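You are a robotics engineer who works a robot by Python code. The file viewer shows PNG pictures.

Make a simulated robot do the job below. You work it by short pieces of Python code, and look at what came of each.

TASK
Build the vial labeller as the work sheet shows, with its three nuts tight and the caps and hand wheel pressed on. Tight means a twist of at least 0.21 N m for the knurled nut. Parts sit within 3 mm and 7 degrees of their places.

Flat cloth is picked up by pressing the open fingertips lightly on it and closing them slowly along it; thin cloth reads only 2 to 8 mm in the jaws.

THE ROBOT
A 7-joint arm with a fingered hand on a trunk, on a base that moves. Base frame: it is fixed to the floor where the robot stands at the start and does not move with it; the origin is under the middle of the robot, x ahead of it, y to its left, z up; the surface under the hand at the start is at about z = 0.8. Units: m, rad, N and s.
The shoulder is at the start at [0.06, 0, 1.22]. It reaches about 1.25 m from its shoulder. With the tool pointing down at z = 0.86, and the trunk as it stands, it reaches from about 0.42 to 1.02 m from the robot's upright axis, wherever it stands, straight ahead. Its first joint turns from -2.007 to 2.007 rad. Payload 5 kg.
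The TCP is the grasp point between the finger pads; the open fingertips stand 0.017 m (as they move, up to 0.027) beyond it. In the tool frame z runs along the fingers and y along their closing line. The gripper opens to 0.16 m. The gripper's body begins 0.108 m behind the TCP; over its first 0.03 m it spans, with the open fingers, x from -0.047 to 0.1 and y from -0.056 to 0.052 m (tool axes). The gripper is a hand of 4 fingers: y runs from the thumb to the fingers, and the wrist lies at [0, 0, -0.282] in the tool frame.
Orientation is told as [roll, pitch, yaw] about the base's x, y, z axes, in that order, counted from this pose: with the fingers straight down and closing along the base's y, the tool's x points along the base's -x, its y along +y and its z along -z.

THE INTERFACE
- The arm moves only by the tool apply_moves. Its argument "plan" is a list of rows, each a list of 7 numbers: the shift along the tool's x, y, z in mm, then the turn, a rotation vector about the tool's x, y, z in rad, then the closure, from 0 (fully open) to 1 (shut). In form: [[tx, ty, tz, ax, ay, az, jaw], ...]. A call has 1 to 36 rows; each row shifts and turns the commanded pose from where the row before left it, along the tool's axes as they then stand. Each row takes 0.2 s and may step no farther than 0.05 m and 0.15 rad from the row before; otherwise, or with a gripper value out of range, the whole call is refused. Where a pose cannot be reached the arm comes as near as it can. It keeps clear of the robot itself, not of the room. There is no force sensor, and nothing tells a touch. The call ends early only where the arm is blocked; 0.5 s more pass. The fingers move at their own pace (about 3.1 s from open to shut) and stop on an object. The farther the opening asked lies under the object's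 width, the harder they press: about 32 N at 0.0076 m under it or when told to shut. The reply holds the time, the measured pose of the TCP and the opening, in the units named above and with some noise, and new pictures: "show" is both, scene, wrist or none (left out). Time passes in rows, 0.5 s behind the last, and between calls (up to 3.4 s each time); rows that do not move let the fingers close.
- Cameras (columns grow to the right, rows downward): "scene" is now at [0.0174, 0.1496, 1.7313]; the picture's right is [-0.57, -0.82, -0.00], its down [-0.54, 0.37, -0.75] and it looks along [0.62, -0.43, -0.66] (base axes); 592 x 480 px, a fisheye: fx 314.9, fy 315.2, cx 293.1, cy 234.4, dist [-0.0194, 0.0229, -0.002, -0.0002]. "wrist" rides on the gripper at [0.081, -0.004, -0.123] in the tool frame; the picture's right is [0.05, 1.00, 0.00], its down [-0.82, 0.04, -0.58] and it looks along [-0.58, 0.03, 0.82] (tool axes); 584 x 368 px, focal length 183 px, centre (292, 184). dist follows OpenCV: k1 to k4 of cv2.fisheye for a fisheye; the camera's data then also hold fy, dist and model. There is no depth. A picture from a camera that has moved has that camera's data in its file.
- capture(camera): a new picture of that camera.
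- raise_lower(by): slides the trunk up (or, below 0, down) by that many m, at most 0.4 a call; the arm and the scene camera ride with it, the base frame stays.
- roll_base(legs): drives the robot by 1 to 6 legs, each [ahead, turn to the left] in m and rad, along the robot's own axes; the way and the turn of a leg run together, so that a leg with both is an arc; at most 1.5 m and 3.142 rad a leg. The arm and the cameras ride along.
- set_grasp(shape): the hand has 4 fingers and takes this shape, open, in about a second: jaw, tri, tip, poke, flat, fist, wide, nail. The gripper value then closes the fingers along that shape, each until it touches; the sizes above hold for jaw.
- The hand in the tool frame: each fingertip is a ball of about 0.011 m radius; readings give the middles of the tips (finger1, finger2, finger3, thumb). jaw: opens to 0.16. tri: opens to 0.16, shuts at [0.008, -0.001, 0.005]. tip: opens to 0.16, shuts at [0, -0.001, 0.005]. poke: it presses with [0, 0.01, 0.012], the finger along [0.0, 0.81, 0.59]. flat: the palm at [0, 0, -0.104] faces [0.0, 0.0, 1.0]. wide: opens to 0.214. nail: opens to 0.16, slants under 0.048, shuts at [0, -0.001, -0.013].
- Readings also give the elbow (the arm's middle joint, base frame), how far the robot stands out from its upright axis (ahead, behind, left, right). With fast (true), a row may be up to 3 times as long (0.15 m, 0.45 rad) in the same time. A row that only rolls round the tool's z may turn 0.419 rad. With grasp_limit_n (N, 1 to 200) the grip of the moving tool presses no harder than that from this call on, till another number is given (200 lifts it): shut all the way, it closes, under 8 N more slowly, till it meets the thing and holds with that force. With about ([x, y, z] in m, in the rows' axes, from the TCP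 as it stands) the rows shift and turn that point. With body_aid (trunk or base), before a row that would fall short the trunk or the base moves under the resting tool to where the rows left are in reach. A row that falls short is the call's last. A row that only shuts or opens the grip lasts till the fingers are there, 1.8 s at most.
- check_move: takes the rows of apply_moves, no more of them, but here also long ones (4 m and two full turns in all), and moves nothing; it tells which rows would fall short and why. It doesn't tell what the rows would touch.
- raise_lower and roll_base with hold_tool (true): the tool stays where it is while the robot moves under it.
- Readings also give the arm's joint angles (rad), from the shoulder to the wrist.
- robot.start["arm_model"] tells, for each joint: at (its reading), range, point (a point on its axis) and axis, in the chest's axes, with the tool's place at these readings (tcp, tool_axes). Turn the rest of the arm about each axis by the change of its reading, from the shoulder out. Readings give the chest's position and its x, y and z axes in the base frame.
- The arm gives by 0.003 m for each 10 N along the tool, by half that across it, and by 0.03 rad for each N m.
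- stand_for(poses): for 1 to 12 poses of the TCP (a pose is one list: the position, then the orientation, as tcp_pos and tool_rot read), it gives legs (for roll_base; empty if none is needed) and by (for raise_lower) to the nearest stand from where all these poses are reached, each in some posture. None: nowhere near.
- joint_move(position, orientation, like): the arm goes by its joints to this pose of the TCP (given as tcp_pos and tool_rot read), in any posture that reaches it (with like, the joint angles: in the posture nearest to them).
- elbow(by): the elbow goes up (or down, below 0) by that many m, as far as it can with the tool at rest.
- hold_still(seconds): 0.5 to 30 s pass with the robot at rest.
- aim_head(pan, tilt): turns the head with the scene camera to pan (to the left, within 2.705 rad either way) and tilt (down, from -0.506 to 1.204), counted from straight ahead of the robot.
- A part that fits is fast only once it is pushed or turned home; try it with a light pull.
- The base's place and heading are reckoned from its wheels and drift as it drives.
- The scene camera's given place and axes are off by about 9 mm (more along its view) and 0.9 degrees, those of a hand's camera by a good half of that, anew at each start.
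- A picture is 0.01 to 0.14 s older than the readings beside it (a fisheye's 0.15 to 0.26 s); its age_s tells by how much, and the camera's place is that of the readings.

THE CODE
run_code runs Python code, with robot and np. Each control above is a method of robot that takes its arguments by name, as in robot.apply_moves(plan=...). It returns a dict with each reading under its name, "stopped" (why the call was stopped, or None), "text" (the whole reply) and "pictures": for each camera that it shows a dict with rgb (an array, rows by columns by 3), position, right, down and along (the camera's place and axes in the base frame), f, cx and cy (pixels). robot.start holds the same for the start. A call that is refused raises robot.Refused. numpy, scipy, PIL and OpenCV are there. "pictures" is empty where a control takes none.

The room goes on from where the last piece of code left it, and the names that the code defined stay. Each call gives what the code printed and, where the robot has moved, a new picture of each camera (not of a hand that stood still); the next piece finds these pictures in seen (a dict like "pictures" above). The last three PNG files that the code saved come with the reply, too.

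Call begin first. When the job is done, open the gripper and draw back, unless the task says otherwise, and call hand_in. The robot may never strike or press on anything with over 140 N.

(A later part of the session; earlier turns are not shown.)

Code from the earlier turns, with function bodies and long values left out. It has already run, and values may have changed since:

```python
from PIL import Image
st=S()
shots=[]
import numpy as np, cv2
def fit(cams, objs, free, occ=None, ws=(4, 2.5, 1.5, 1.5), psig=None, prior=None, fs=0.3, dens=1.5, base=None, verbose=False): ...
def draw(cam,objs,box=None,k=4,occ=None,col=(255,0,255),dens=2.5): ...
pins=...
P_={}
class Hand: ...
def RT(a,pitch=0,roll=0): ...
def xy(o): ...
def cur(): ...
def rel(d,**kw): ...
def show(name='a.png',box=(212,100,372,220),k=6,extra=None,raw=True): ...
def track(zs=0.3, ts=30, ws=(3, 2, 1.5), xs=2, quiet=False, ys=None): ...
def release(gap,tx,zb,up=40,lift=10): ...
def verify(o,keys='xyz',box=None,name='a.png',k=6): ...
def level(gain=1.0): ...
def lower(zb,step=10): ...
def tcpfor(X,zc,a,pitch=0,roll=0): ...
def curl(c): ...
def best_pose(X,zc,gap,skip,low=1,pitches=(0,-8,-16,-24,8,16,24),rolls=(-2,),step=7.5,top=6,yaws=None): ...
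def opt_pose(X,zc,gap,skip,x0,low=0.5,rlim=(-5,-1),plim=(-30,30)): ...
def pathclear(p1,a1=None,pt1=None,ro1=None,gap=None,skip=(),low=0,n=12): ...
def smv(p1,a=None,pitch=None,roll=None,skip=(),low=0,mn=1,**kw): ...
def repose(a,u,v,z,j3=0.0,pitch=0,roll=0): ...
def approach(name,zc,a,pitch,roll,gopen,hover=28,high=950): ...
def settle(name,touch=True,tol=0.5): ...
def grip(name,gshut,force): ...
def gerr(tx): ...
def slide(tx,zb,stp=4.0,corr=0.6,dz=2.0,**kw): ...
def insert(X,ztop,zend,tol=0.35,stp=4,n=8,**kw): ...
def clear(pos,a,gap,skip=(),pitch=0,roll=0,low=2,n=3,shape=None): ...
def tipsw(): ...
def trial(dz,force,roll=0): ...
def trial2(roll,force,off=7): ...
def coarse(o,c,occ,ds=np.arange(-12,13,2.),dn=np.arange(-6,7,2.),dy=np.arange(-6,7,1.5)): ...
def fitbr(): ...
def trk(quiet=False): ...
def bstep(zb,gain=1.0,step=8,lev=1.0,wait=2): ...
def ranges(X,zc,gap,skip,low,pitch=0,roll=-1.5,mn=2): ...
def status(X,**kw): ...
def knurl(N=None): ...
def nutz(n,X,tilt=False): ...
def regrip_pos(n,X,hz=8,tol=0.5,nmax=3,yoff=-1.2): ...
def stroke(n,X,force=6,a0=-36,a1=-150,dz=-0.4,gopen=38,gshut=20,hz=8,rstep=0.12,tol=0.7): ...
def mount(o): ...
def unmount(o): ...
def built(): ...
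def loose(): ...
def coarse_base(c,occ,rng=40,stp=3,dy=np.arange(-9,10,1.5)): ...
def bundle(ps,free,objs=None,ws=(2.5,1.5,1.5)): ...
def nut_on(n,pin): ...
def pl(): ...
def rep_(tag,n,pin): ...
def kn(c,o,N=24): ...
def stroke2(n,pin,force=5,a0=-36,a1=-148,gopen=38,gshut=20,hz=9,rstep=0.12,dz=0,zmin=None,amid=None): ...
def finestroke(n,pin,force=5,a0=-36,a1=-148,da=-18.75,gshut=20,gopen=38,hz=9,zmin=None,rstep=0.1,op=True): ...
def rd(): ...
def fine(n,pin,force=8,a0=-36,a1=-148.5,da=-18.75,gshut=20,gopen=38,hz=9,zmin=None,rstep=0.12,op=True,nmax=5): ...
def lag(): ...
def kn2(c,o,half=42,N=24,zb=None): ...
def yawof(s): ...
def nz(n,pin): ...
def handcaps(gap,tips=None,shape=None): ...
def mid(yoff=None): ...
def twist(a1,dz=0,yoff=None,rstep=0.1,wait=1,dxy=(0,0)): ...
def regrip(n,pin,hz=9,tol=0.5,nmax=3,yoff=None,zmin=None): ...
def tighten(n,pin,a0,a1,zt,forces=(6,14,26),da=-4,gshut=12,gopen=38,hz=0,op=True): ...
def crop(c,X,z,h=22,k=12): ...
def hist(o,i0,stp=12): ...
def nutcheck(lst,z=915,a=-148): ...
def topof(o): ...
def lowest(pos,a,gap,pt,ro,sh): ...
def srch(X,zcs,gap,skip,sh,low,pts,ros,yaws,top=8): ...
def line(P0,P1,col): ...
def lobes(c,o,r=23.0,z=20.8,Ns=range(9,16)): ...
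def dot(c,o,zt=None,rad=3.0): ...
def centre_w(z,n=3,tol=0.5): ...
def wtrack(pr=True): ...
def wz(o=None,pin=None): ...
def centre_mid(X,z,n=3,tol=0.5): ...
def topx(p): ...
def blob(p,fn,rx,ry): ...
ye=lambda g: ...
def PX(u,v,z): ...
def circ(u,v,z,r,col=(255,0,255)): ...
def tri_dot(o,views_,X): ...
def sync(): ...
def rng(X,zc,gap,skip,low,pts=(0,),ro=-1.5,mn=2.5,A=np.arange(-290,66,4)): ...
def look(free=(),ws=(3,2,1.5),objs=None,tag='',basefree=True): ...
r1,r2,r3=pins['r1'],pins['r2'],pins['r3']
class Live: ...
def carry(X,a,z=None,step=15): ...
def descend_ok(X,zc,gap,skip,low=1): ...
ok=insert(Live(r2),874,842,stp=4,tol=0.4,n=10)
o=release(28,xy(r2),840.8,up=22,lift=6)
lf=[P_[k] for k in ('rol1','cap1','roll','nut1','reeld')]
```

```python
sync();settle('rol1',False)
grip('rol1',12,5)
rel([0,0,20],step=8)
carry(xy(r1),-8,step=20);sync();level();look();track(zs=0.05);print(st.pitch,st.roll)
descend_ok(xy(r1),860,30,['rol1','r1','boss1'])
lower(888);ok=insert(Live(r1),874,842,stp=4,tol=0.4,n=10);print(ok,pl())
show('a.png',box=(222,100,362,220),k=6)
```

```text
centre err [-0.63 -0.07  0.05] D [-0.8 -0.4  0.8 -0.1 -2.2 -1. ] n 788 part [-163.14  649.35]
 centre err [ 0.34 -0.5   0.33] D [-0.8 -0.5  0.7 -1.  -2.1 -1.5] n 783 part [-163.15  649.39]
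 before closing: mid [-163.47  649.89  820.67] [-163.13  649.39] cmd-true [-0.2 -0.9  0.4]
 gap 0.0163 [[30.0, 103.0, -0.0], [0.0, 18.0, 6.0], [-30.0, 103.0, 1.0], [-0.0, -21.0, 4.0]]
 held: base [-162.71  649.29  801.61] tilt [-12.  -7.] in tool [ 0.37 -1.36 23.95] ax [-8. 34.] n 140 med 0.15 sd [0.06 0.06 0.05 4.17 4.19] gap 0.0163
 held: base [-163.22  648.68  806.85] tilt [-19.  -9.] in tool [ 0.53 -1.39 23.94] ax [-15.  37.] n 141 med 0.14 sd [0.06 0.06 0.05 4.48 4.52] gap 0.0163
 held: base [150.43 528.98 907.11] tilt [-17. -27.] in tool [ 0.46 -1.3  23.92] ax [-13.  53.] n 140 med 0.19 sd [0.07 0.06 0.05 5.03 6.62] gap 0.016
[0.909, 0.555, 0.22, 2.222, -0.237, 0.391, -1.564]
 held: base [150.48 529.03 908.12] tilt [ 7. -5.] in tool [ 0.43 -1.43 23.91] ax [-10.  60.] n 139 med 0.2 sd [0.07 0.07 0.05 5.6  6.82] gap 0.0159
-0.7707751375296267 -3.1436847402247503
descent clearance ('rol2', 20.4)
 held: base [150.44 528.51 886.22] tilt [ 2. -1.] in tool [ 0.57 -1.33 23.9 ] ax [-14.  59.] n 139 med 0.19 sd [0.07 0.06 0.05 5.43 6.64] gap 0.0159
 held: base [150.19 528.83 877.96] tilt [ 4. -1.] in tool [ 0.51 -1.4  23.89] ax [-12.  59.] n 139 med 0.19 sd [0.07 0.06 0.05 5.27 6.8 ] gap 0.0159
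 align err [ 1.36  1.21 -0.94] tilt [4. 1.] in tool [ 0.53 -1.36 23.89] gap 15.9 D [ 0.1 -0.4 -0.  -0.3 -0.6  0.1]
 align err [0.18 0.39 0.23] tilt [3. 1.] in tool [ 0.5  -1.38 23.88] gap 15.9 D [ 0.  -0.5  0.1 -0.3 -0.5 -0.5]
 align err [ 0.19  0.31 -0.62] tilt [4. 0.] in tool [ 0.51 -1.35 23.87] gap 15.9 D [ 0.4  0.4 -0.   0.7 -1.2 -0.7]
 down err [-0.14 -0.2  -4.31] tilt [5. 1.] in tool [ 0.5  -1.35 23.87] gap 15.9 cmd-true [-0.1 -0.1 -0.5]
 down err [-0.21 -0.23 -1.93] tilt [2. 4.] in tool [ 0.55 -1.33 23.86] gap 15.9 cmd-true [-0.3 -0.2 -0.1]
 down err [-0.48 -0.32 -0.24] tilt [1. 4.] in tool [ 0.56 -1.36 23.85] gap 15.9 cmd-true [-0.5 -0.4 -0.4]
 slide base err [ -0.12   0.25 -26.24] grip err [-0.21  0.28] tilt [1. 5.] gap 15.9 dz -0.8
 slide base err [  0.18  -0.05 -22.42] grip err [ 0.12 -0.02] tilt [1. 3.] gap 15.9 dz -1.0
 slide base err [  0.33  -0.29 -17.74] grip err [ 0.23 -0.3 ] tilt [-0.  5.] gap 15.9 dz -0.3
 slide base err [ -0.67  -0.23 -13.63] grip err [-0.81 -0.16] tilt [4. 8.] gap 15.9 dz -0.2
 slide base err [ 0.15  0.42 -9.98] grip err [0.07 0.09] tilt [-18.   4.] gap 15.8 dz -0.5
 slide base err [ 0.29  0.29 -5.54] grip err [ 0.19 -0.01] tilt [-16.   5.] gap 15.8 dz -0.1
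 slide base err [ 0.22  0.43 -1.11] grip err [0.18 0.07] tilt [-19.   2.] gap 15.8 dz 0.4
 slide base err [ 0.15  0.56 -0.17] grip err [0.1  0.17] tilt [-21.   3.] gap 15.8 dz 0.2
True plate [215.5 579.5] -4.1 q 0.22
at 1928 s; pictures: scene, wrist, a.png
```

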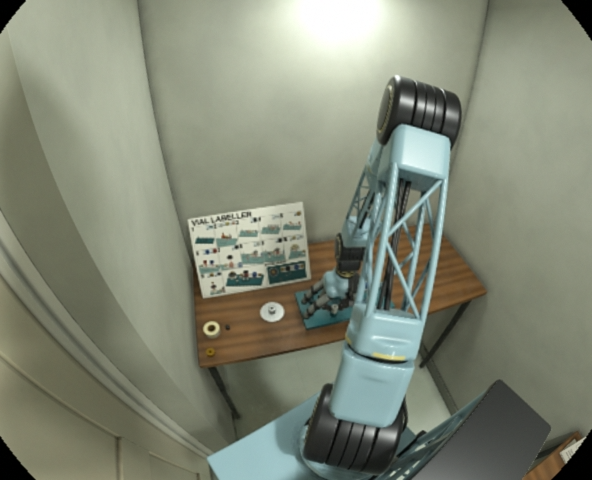

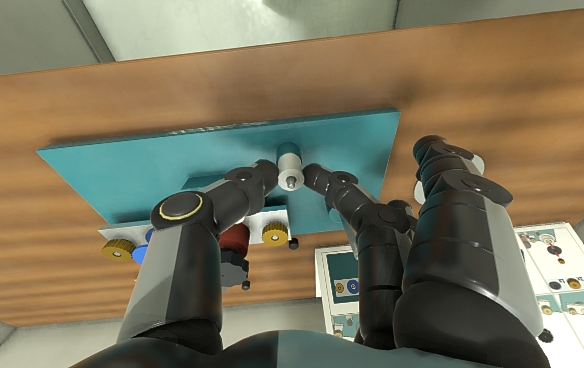

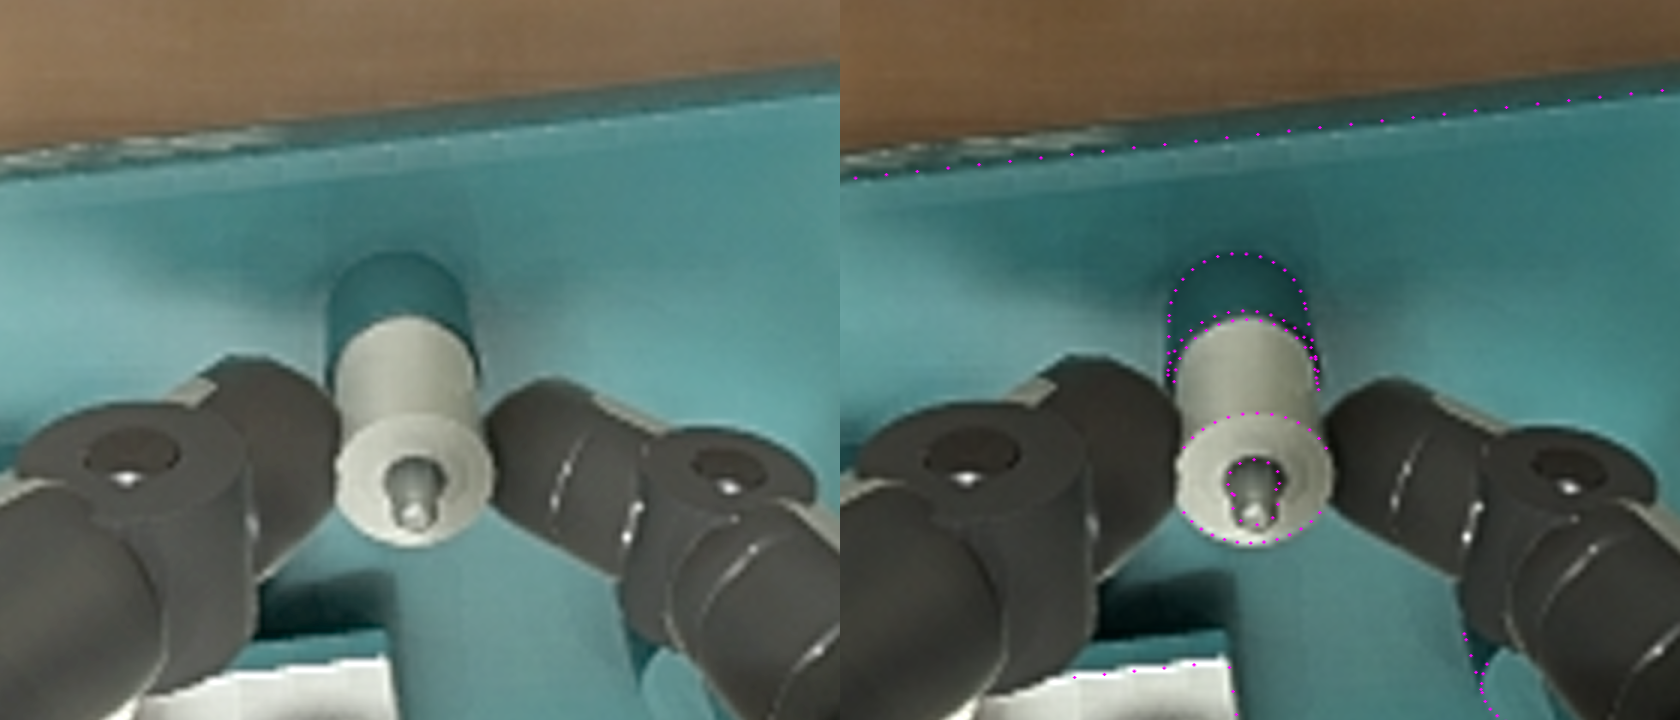

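```python
rel([0,0,-1.2],wait=2);status(Live(r1))
o=release(30,xy(r1),841,up=22,lift=6);verify(o,'xyz',name='b.png');mount(o);sync();smv([*cur()[:2],955],step=15)
for k in ('cap1','cap2','cap3'):
    print(k,P_[k].p,P_[k].secs);rng(xy(P_[k]),813.6,25,[k],0.5,pts=(0,-8,8))
for pn in ('r1','r2','r3'):
    print(pn);rng(xy(pins[pn]),880,22,[pn],0.5,pts=(0,))
```

```text
base err [0.18 0.58] z 842.23 grip err [0.12 0.19] tilt [-21.   3.] in tool [ 0.93 -1.43 23.74] gap 15.8 dz -1.1 tcpz 866.03
 verify rol1 {'x': np.float64(-0.22), 'y': np.float64(-0.62), 'z': 1.04} sd [0.15 0.35 0.58]
cap1 {'x': -216.34889015010552, 'y': 571.2557345505605, 'z': 801.6, 'tx': 0.0, 'ty': 0.0, 'yaw': 0.0, 'r': 7.83, 'h': 10.5} [('cyl', 'r', 0, 'h', 'fsb')]
  pitch 0 [(-282, -226, 'best', -270, ('table', 16.5)), (-126, -46, 'best', -94, ('table', 16.5)), (54, 58, 'best', 54, ('roll', 4.1))]
  pitch -8 [(-290, -226, 'best', -278, ('table', 12.2)), (-122, -110, 'best', -114, ('wall', 6.3)), (-74, -50, 'best', -62, ('roll', 10.9)), (50, 62, 'best', 58, ('nut1', 6.9))]
  pitch 8 [(-278, -230, 'best', -274, ('table', 12.2)), (-130, -46, 'best', -106, ('table', 12.2)), (54, 54, 'best', 54, ('roll', 2.8))]
cap2 {'x': 160.1917477656313, 'y': 696.5994756305154, 'z': 801.480618066393, 'tx': 0.0, 'ty': 0.0, 'yaw': 0.0, 'r': 7.824837888814152, 'h': 10.66243400201306} [('cyl', 'r', 0, 'h', 'fsb')]
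  pitch 0 [(-178, -174, 'best', -178, ('plate', 5.2)), (-154, -126, 'best', -146, ('sheet', 9.2))]
  pitch -8 [(-186, -178, 'best', -182, ('plate', 5.1)), (-130, -122, 'best', -130, ('plate', 5.1))]
  pitch 8 [(-174, -130, 'best', -170, ('table', 12.2)), (10, 26, 'best', 10, ('plate', 4.1))]
cap3 {'x': 265.8524069632386, 'y': 814.4365381147404, 'z': 801.6185981041956, 'tx': 0.0, 'ty': 0.0, 'yaw': 0.0, 'r': 7.833404604542352, 'h': 10.43962965562724} [('cyl', 'r', 0, 'h', 'fsb')]
  pitch 0 [(-290, -198, 'best', -290, ('table', 16.5)), (-166, -150, 'best', -154, ('back', 10.7)), (-30, -26, 'best', -30, ('sheet', 5.4)), (-2, 2, 'best', -2, ('sheet', 2.9)), (26, 62, 'best', 50, ('table', 16.5))]
  pitch -8 [(-290, -222, 'best', -290, ('table', 12.2)), (-34, -30, 'best', -34, ('back', 4.6)), (-2, 2, 'best', 2, ('sheet', 3.1)), (22, 62, 'best', 38, ('table', 12.2))]
  pitch 8 [(-290, -146, 'best', -290, ('table', 12.2)), (-30, -22, 'best', -30, ('back', 6.3)), (-2, 2, 'best', -2, ('sheet', 3.1)), (30, 62, 'best', 54, ('table', 12.2))]
r1
  pitch 0 [(-290, -166, 'best', -178, ('rol1', 6.8)), (-98, 62, 'best', -94, ('rol1', 6.7))]
r2
  pitch 0 [(-250, -154, 'best', -242, ('rol2', 6.5)), (-66, -46, 'best', -62, ('rol2', 6.3)), (-26, -18, 'best', -26, ('rol3', 5.3)), (10, 30, 'best', 22, ('rol3', 4.7))]
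r3
  pitch 0 [(-210, -190, 'best', -206, ('rol2', 4.8)), (-170, -114, 'best', -146, ('rol2', 6.7)), (-26, 62, 'best', 34, ('rol3', 6.8))]
at 1934 s; pictures: scene, wrist, b.png
```

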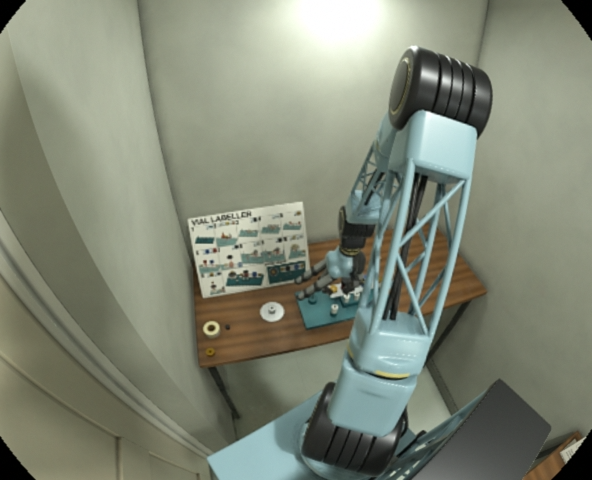

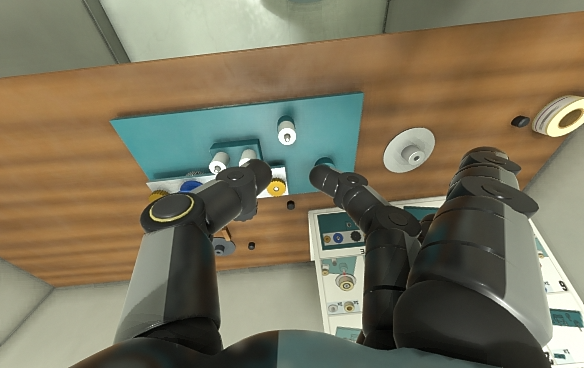

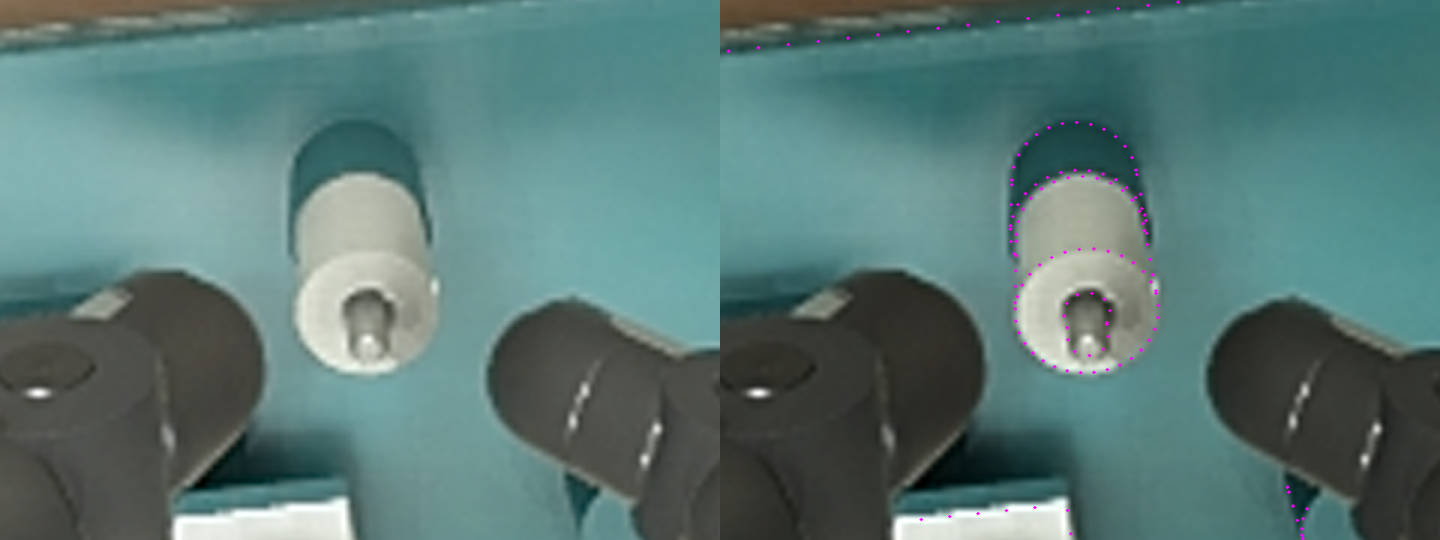

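```python
P_['rol1'].p['z']+=0.6
smv([240,700,955],a=40,step=25)
approach('cap3',813.6,42,0,-1.5,26,hover=20)
c3=P_['cap3'];uv=st.c.proj(c3.at([0,0,6]))[0].round()
show('a.png',box=(uv[0]-25,uv[1]-22,uv[0]+25,uv[1]+22),k=16)
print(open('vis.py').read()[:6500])
```

```text
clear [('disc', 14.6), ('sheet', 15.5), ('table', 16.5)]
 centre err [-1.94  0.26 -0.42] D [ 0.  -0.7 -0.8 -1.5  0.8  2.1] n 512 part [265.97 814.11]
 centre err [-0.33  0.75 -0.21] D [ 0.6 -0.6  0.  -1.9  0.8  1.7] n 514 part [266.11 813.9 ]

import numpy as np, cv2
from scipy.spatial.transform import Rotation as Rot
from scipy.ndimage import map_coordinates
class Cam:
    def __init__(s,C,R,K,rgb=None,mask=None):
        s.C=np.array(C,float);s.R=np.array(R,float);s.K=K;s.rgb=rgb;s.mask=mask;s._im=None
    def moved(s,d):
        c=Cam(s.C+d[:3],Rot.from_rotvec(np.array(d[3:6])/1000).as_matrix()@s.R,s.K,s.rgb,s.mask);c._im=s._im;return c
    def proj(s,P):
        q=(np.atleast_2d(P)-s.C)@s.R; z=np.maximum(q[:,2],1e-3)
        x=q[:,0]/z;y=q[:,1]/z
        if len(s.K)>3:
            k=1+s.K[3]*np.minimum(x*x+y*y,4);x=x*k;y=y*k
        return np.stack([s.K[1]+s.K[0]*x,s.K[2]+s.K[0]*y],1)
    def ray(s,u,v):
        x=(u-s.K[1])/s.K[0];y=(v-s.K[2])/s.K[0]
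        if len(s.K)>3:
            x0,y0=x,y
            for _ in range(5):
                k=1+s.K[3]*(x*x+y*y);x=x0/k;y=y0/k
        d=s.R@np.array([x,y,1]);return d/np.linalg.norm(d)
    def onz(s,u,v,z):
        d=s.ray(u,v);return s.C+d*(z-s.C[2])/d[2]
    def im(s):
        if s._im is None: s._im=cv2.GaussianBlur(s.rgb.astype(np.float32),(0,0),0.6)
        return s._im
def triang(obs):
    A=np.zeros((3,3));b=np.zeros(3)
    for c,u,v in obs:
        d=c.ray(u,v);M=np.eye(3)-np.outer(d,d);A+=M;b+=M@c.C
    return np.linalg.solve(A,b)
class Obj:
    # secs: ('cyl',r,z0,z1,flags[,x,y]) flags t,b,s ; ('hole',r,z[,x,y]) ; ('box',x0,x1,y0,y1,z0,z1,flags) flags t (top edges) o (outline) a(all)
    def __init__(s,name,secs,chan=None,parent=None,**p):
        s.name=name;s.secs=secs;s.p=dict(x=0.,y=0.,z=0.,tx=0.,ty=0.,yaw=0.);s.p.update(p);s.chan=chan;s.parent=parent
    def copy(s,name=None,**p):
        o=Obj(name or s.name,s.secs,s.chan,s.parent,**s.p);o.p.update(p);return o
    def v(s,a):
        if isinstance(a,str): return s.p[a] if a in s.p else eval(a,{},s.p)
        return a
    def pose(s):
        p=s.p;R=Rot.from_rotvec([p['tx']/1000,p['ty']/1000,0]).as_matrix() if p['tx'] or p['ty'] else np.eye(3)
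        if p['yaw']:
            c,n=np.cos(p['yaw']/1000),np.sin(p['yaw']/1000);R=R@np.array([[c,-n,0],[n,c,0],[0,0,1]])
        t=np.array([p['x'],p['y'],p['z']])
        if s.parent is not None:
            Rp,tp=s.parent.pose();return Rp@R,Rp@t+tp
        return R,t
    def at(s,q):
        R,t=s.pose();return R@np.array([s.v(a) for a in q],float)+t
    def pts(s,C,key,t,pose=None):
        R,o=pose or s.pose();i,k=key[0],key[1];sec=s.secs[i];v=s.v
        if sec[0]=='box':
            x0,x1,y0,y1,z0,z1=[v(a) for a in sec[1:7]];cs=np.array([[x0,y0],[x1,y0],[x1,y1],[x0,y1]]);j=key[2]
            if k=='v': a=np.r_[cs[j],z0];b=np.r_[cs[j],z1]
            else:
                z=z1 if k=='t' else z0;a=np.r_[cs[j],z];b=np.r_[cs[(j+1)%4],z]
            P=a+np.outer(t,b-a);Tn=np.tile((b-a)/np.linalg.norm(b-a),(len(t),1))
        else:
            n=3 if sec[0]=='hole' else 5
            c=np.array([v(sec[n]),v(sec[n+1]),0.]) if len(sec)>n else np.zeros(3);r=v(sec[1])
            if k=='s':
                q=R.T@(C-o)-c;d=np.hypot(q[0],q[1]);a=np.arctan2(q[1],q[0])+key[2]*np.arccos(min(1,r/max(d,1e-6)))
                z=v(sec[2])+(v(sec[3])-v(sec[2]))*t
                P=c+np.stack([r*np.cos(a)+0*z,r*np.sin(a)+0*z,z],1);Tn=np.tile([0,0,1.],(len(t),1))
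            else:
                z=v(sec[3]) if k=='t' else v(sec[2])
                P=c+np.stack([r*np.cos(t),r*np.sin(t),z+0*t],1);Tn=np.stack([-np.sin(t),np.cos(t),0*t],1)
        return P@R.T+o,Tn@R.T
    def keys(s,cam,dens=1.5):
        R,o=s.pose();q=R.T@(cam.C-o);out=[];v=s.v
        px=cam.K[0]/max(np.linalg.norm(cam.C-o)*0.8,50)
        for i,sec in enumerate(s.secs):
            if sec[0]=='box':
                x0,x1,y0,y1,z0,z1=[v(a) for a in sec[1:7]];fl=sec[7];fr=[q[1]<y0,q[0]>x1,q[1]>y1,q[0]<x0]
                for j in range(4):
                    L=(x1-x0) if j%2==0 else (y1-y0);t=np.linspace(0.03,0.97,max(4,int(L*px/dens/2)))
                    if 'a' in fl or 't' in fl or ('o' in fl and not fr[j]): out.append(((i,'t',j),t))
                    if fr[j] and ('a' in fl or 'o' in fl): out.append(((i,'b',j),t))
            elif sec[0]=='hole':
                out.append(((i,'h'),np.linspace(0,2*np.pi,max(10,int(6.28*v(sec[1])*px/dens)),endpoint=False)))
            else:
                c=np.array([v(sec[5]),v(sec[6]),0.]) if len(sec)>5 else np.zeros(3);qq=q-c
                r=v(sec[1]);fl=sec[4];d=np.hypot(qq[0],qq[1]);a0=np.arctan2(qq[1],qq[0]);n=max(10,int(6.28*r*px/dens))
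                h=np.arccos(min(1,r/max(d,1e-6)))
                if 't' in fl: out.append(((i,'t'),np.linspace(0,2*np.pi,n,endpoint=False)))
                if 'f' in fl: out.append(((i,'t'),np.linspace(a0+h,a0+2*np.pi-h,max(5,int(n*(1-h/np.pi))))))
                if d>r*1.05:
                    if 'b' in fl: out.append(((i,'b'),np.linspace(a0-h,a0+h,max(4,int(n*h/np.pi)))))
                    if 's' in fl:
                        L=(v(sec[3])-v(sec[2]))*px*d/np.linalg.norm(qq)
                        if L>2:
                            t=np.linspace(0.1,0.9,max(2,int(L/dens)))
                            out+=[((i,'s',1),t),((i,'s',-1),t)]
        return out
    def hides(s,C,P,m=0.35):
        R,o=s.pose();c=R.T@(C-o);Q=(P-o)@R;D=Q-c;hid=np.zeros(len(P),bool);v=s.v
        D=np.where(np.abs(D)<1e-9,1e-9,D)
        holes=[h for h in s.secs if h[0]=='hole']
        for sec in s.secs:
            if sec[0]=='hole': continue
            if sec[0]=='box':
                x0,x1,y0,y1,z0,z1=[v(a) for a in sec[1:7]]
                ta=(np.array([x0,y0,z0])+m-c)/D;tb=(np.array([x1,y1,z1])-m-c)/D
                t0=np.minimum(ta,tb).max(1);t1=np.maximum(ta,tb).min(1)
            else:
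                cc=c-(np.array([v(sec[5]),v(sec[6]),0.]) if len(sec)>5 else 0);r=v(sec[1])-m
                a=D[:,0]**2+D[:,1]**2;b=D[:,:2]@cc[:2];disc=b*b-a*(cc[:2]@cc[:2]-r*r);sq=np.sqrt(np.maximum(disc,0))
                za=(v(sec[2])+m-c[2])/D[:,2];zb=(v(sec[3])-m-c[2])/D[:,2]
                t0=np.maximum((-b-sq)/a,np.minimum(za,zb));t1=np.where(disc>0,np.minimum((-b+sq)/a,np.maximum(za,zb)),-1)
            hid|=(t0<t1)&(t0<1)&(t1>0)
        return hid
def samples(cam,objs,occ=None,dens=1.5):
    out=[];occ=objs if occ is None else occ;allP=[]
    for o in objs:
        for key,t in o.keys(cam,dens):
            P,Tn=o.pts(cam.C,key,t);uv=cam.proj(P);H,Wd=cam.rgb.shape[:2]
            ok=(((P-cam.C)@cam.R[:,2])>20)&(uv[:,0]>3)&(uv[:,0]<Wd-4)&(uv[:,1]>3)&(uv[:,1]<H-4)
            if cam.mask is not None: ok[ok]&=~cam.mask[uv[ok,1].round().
at 1943 s; pictures: scene, wrist, a.png
```

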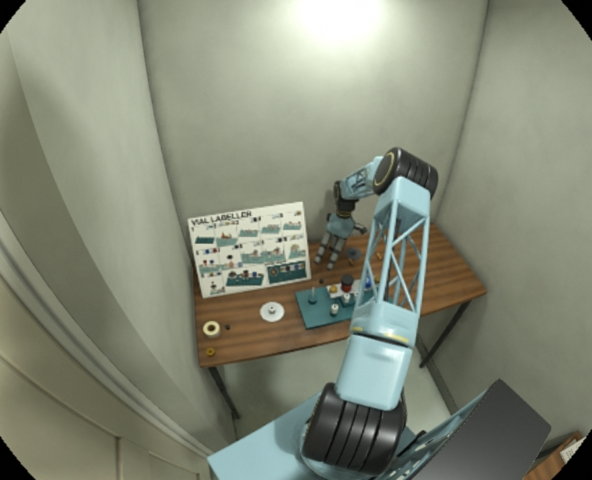

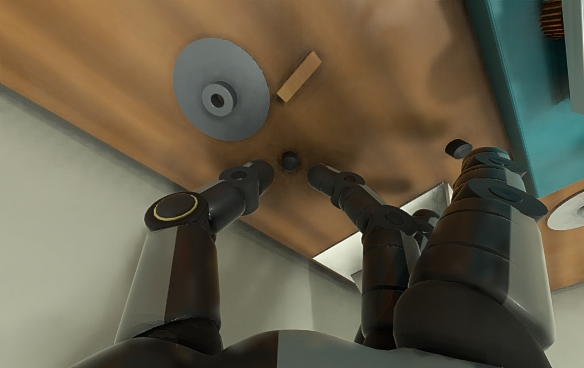

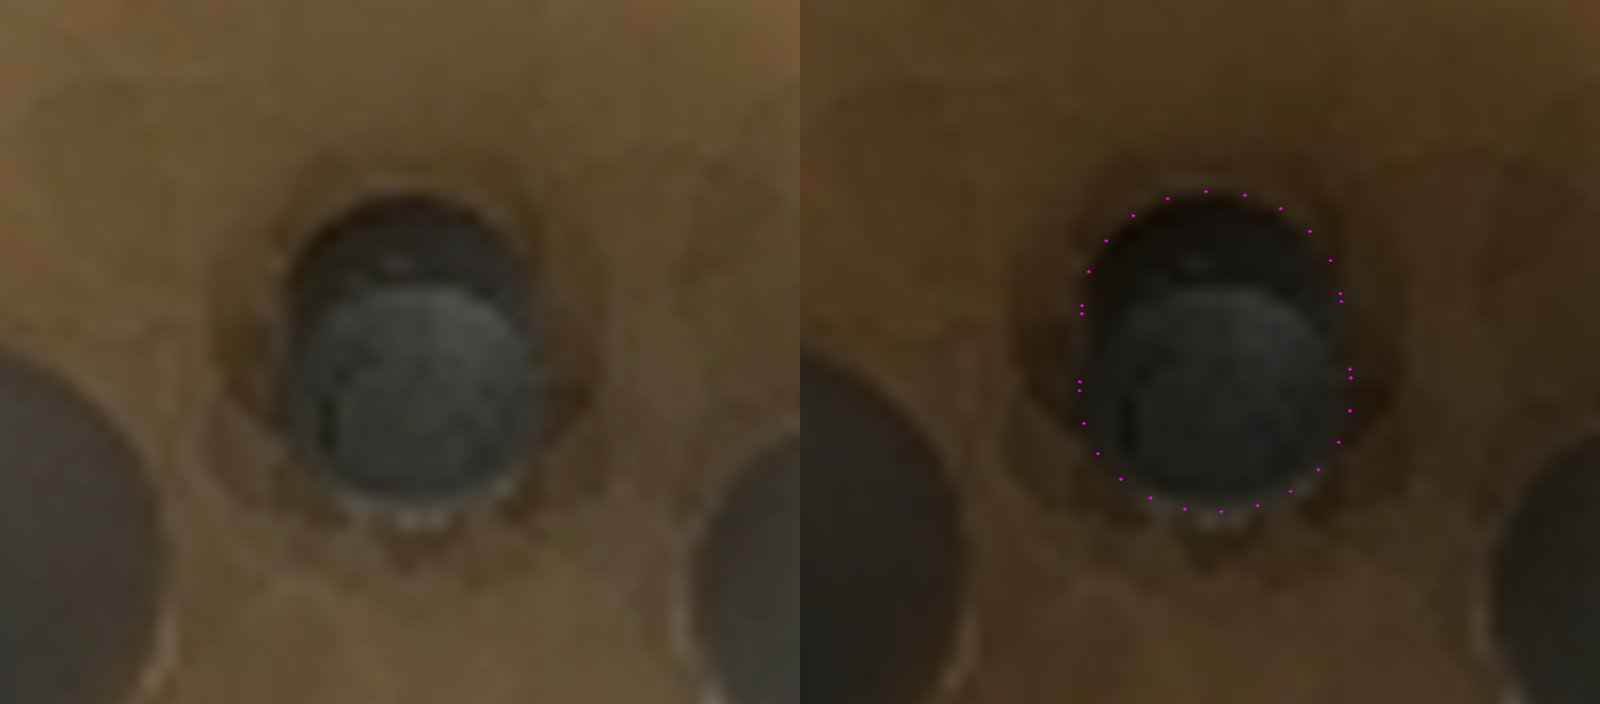

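```python
def near_shots(o,dmax=215,nmax=14,i0=0):
    out=[];seen_=[]
    for i in range(len(shots)-1,i0,-1):
        s=shots[i]
        if 'cam' not in s: continue
        c=s['cam'];P=o.at([0,0,6]);uv=c.proj(P)[0];d=np.linalg.norm(P-c.C)
        if d<dmax and 25<uv[0]<560 and 20<uv[1]<300 and not Hand(c,s['gap']*1000,s['tips']).hides(c.C,P+np.array([[9,0,0],[-9,0,0],[0,9,0],[0,-9,0.]])).any() and all(np.linalg.norm(c.C-q)>25 for q in seen_):
            out.append(i);seen_.append(c.C)
        if len(out)>=nmax: break
    return out
ims=[]
for k in ('cap3','cap2'):
    o=P_[k];idx=near_shots(o,i0=515);print(k,idx)
    o.secs=[('cyl','r',0,'h','tsb')]
    cams=[shots[i]['cam'] for i in idx]
    f=fit(cams,[o],[(o,'x',1),(o,'y',1),(o,'r',1),(o,'h',2),(o,'z',0.2)],occ=[o],psig=[0.15,0.15,0.15,0.3,0.3,0.3],ws=(2,1.5,1.5));print({a:round(b,2) for a,b in o.p.items()},f['med'],f['sd'][:5].round(2))
    row=[]
    for c in f['cams'][:7]:
        uv=c.proj(o.at([0,0,6]))[0].round();im=draw(c,[o],(uv[0]-16,uv[1]-16,uv[0]+16,uv[1]+16),8,occ=[o]);row.append(np.clip((im/255.)**0.55*255,0,255).astype(np.uint8))
    while len(row)<7: row.append(row[-1]*0)
    ims.append(np.hstack(row))
Image.fromarray(np.vstack(ims)).save('a.png')
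```

```text
cap3 [1018, 960, 820, 814, 525]
{'x': 265.97, 'y': 814.51, 'z': 801.5, 'tx': 0.0, 'ty': 0.0, 'yaw': 0.0, 'r': 7.81, 'h': 10.78} 0.12673503176808837 [0.1  0.09 0.03 0.15 0.15]
cap2 [927, 851, 843, 800, 743, 737, 713]
{'x': 160.19, 'y': 696.64, 'z': 801.52, 'tx': 0.0, 'ty': 0.0, 'yaw': 0.0, 'r': 7.89, 'h': 10.67} 0.11027809930652008 [0.07 0.07 0.02 0.15 0.15]
at 1943 s; pictures: a.png
```

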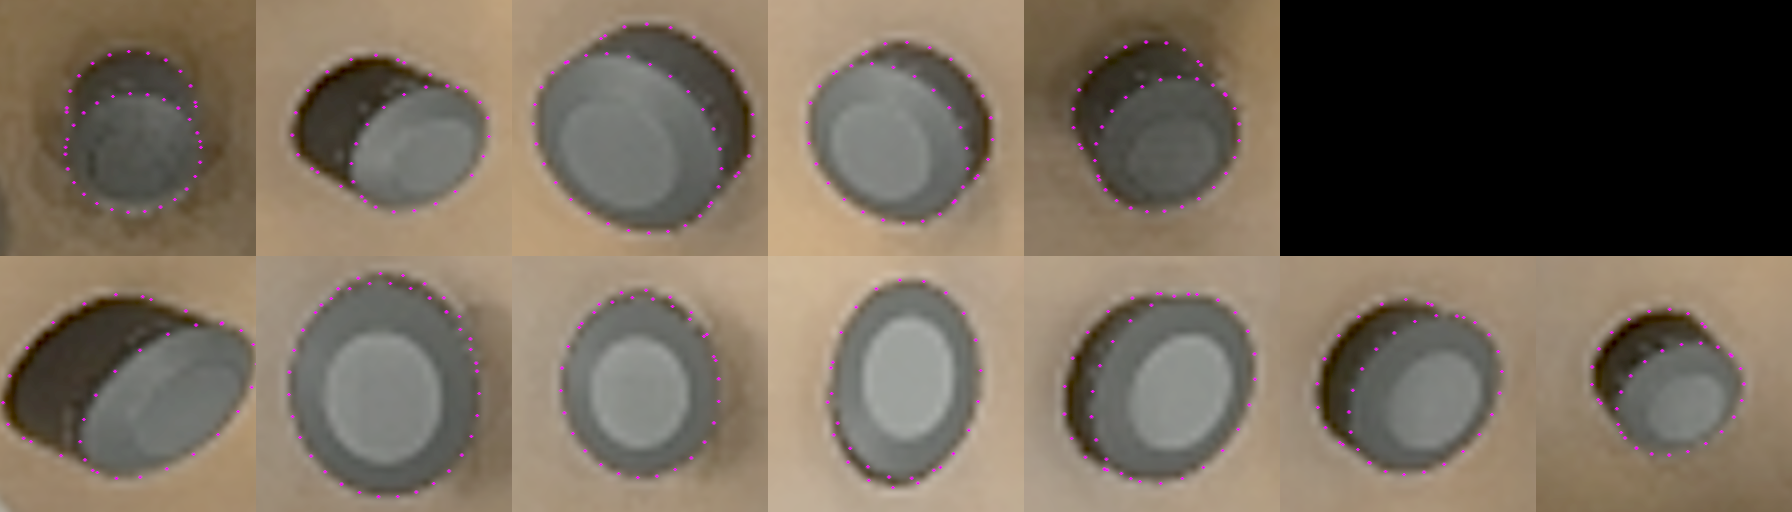

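```python
o=P_['cap2'];o.secs=[('cyl','r',0,'h','tsb'),('hole','r2','h2')];o.p.update(r2=4.8,h2=13.0)
cams=[shots[i]['cam'] for i in [927, 851, 843, 800, 743, 737, 713]]
f=fit(cams,[o],[(o,'x',1),(o,'y',1),(o,'r2',1),(o,'h2',2)],occ=[o],psig=[0.15,0.15,0.15,0.3,0.3,0.3],ws=(2,1.5,1.5));print({a:round(b,2) for a,b in o.p.items()},f['med'],f['sd'][:4].round(2))
for k in ('cap1','cap2','cap3'): P_[k].secs=o.secs;P_[k].p.update(r=7.85,h=10.72,r2=o.p['r2'],h2=o.p['h2'],z=801.55)
sync();settle('cap3',True)
grip('cap3',6,3.5)
show('a.png',box=(252,135,332,205),k=10)
```

```text
{'x': 160.19, 'y': 696.63, 'z': 801.52, 'tx': 0.0, 'ty': 0.0, 'yaw': 0.0, 'r': 7.89, 'h': 10.67, 'r2': 4.71, 'h2': 13.32} 0.10084703654466201 [0.07 0.07 0.03 0.14]
 centre err [-0.81  1.32  0.05] D [ 0.1 -0.6 -0.1 -1.9  0.2  2.8] n 548 part [265.9  814.31]
 centre err [ 0.71 -0.17  0.43] D [ 0.9 -1.3  0.4 -2.  -0.5  2.5] n 530 part [265.9  814.41]
 centre err [-0.32 -0.23 -0.34] D [ 0.2 -0.8  0.5 -1.8 -0.1  2.2] n 537 part [265.97 814.3 ]
 before closing: mid [266.52 814.48 814.6 ] [265.89 814.32] cmd-true [-0.1 -0.3 -1.7]
 gap 0.0118 [[30.0, 109.0, -2.0], [0.0, 16.0, 6.0], [-30.0, 112.0, -4.0], [-0.0, -18.0, 4.0]]
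 held: base [266.23 814.87 801.55] tilt [-4. -3.] in tool [-0.16 -0.32 18.06] ax [-11.  31.] n 71 med 0.24 sd [0.16 0.15 0.05 9.41 9.42] gap 0.0118
 held: base [266.6 814.2 804.5] tilt [-12.  -4.] in tool [ 0.06 -0.32 18.06] ax [-17.  30.] n 62 med 0.18 sd [ 0.2   0.16  0.05 23.19 22.75] gap 0.011
at 1950 s; pictures: scene, wrist, a.png
```

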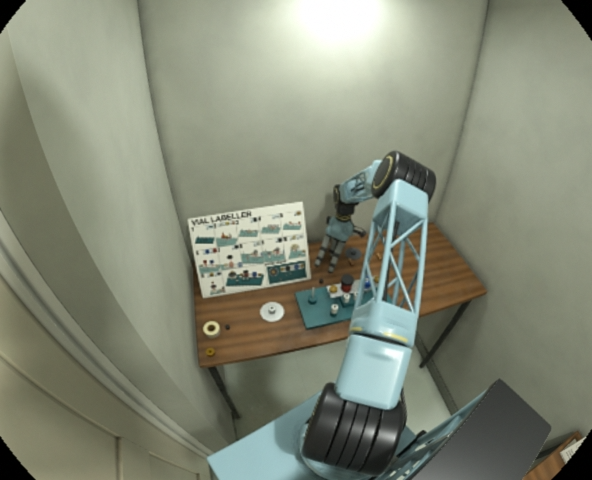

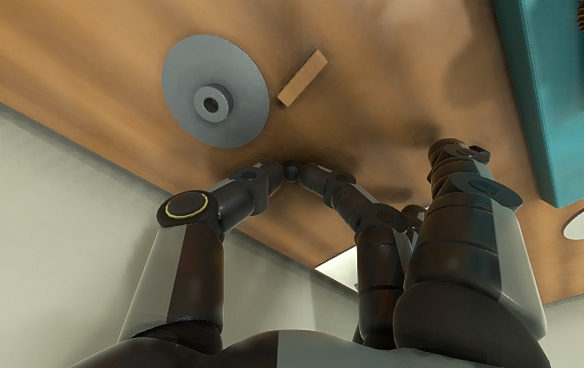

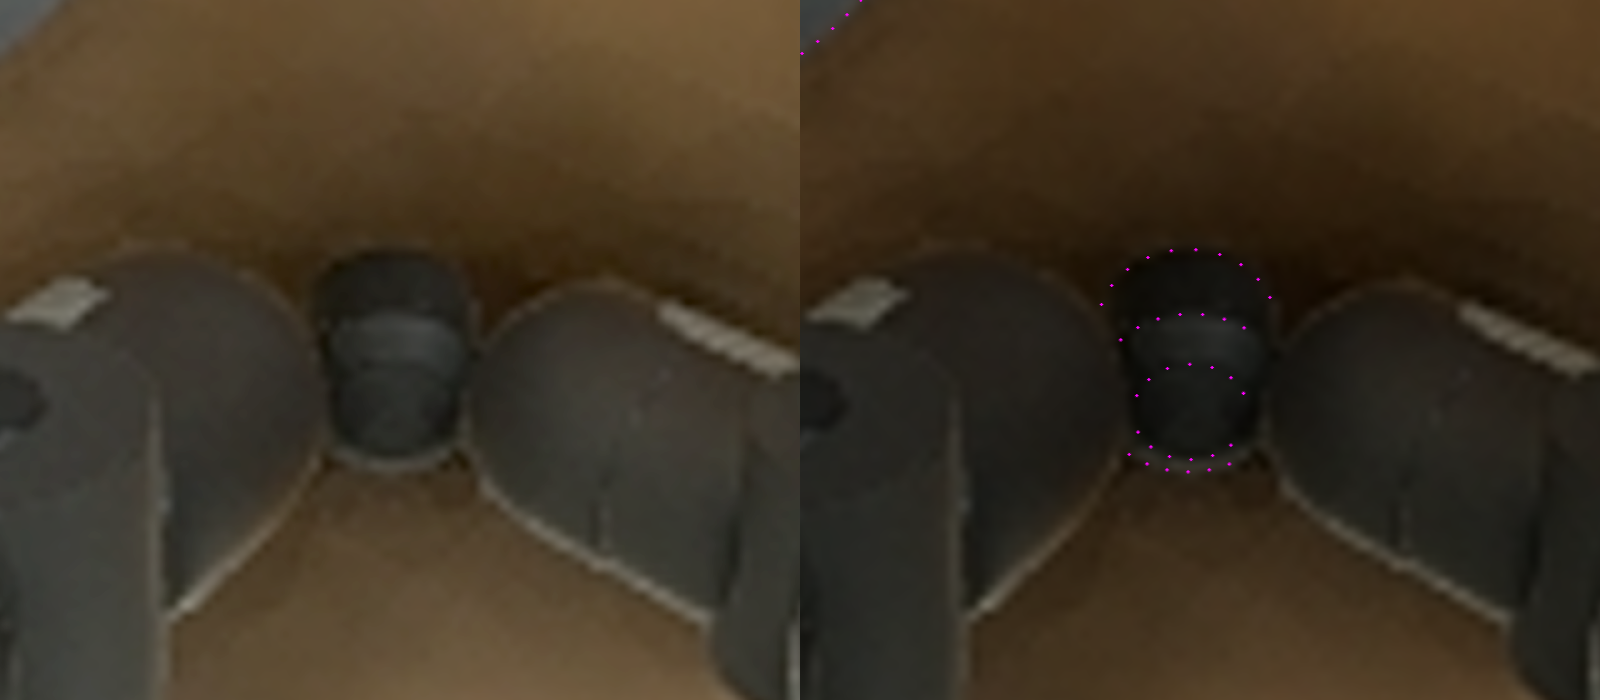

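```python
ims=[]
for i in range(4):
    rel([0,0,1 if i<3 else 0],wait=12);look();track(zs=0.5,ts=30);ims.append(cv2.resize(st.c.rgb[150:195,270:312],None,fx=10,fy=10,interpolation=cv2.INTER_CUBIC))
Image.fromarray(np.clip((np.hstack(ims)/255.)**0.55*255,0,255).astype(np.uint8)).save('a.png')
```

```text
held: base [266.65 813.33 806.37] tilt [-24.  -7.] in tool [ 0.27 -0.22 17.95] ax [-28.  25.] n 64 med 0.21 sd [ 0.28  0.27  0.47 23.56 22.15] gap 0.011
 held: base [266.83 813.31 807.15] tilt [-34.  -9.] in tool [ 0.42 -0.15 17.88] ax [-38.  19.] n 63 med 0.2 sd [ 0.29  0.27  0.47 23.64 22.38] gap 0.011
 held: base [266.98 813.33 808.  ] tilt [-43. -10.] in tool [ 0.55 -0.05 17.8 ] ax [-45.  14.] n 60 med 0.21 sd [ 0.29  0.27  0.47 23.88 22.59] gap 0.011
 held: base [267.01 813.17 808.06] tilt [-53. -12.] in tool [ 0.67  0.02 17.75] ax [-53.   9.] n 58 med 0.23 sd [ 0.29  0.27  0.47 23.88 22.5 ] gap 0.011
at 1961 s; pictures: scene, wrist, a.png
```

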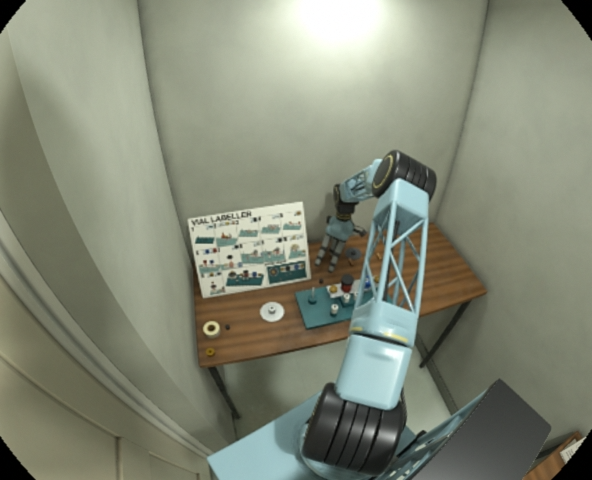

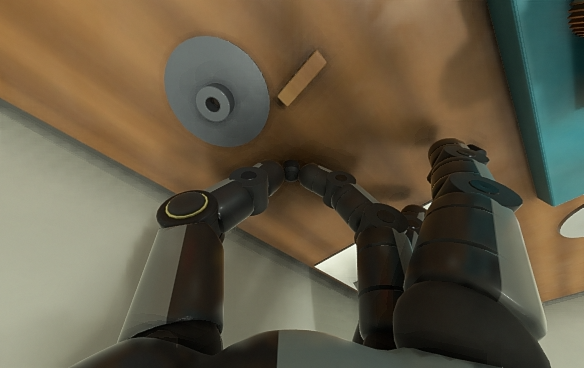

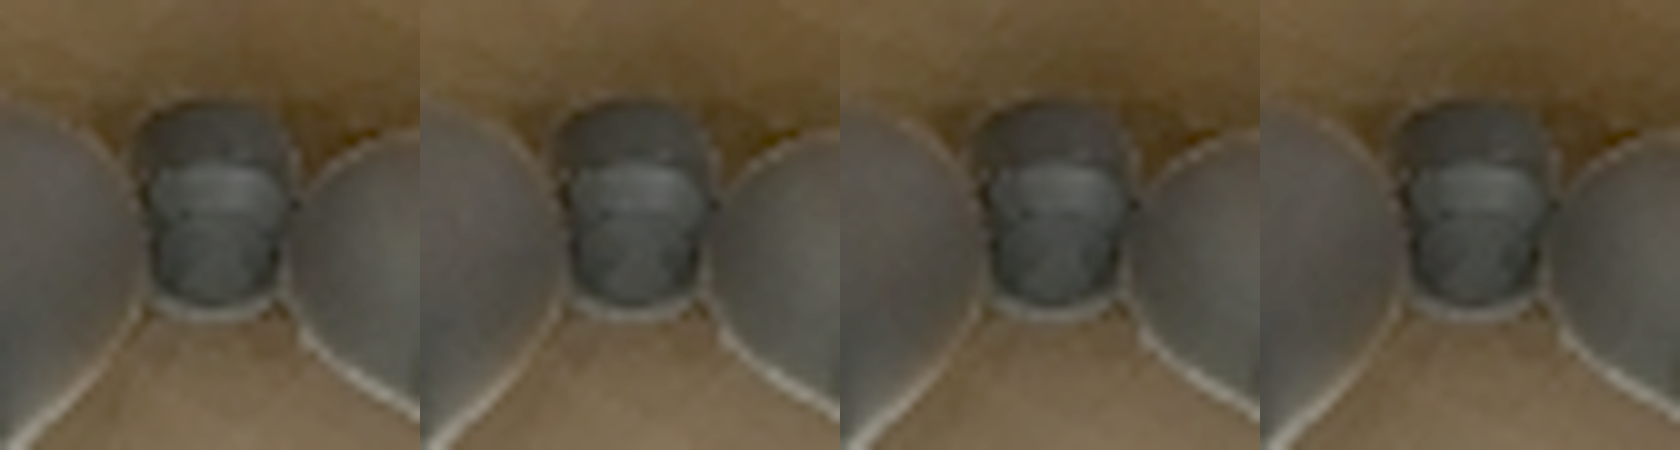

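```python
_track0=track;REF=[None]
def track(zs=0.3,ts=30,**kw):
    if REF[0] is not None and st.held is not None and REF[0][2] is st.held:
        st.ht,st.hR=REF[0][0].copy(),REF[0][1].copy();ts=min(ts,REF[0][3])
    return _track0(zs=zs,ts=ts,**kw)
REF[0]=(np.array([-0.16,-0.32,18.06]),RT(st.yaw,st.pitch,st.roll).T,c3,12)
look();track(zs=0.05)
rel([0,0,20],step=8)
carry(xy(r1),30,step=20);sync();track(zs=0.05)
descend_ok(xy(r1),880,24,['cap3','r1'],0.5)
lower(886);show('a.png',box=(252,130,332,200),k=10)
```

```text
held: base [266.81 813.99 807.77] tilt [-3.  8.] in tool [-0.09 -0.39 18.06] ax [-3. 27.] n 53 med 0.21 sd [ 0.2   0.17  0.05 11.62 11.4 ] gap 0.011
 held: base [149.54 530.35 910.47] tilt [-3. -5.] in tool [ 0.13 -0.15 18.06] ax [-7. 31.] n 87 med 0.24 sd [ 0.12  0.1   0.05  9.25 10.16] gap 0.0109
[1.028, 0.583, 0.365, 2.21, -0.431, 0.436, -2.046]
 held: base [149.37 530.48 910.46] tilt [-3. -5.] in tool [ 0.12 -0.15 18.06] ax [-7. 31.] n 88 med 0.24 sd [ 0.12  0.1   0.05  9.2  10.14] gap 0.0109
descent clearance ('rol1', 6.7)
 held: base [148.88 531.01 886.33] tilt [-6. -6.] in tool [ 0.24 -0.18 18.07] ax [-11.  30.] n 88 med 0.3 sd [ 0.13  0.1   0.05  9.49 10.36] gap 0.0109
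at 1971 s; pictures: scene, wrist, a.png
```

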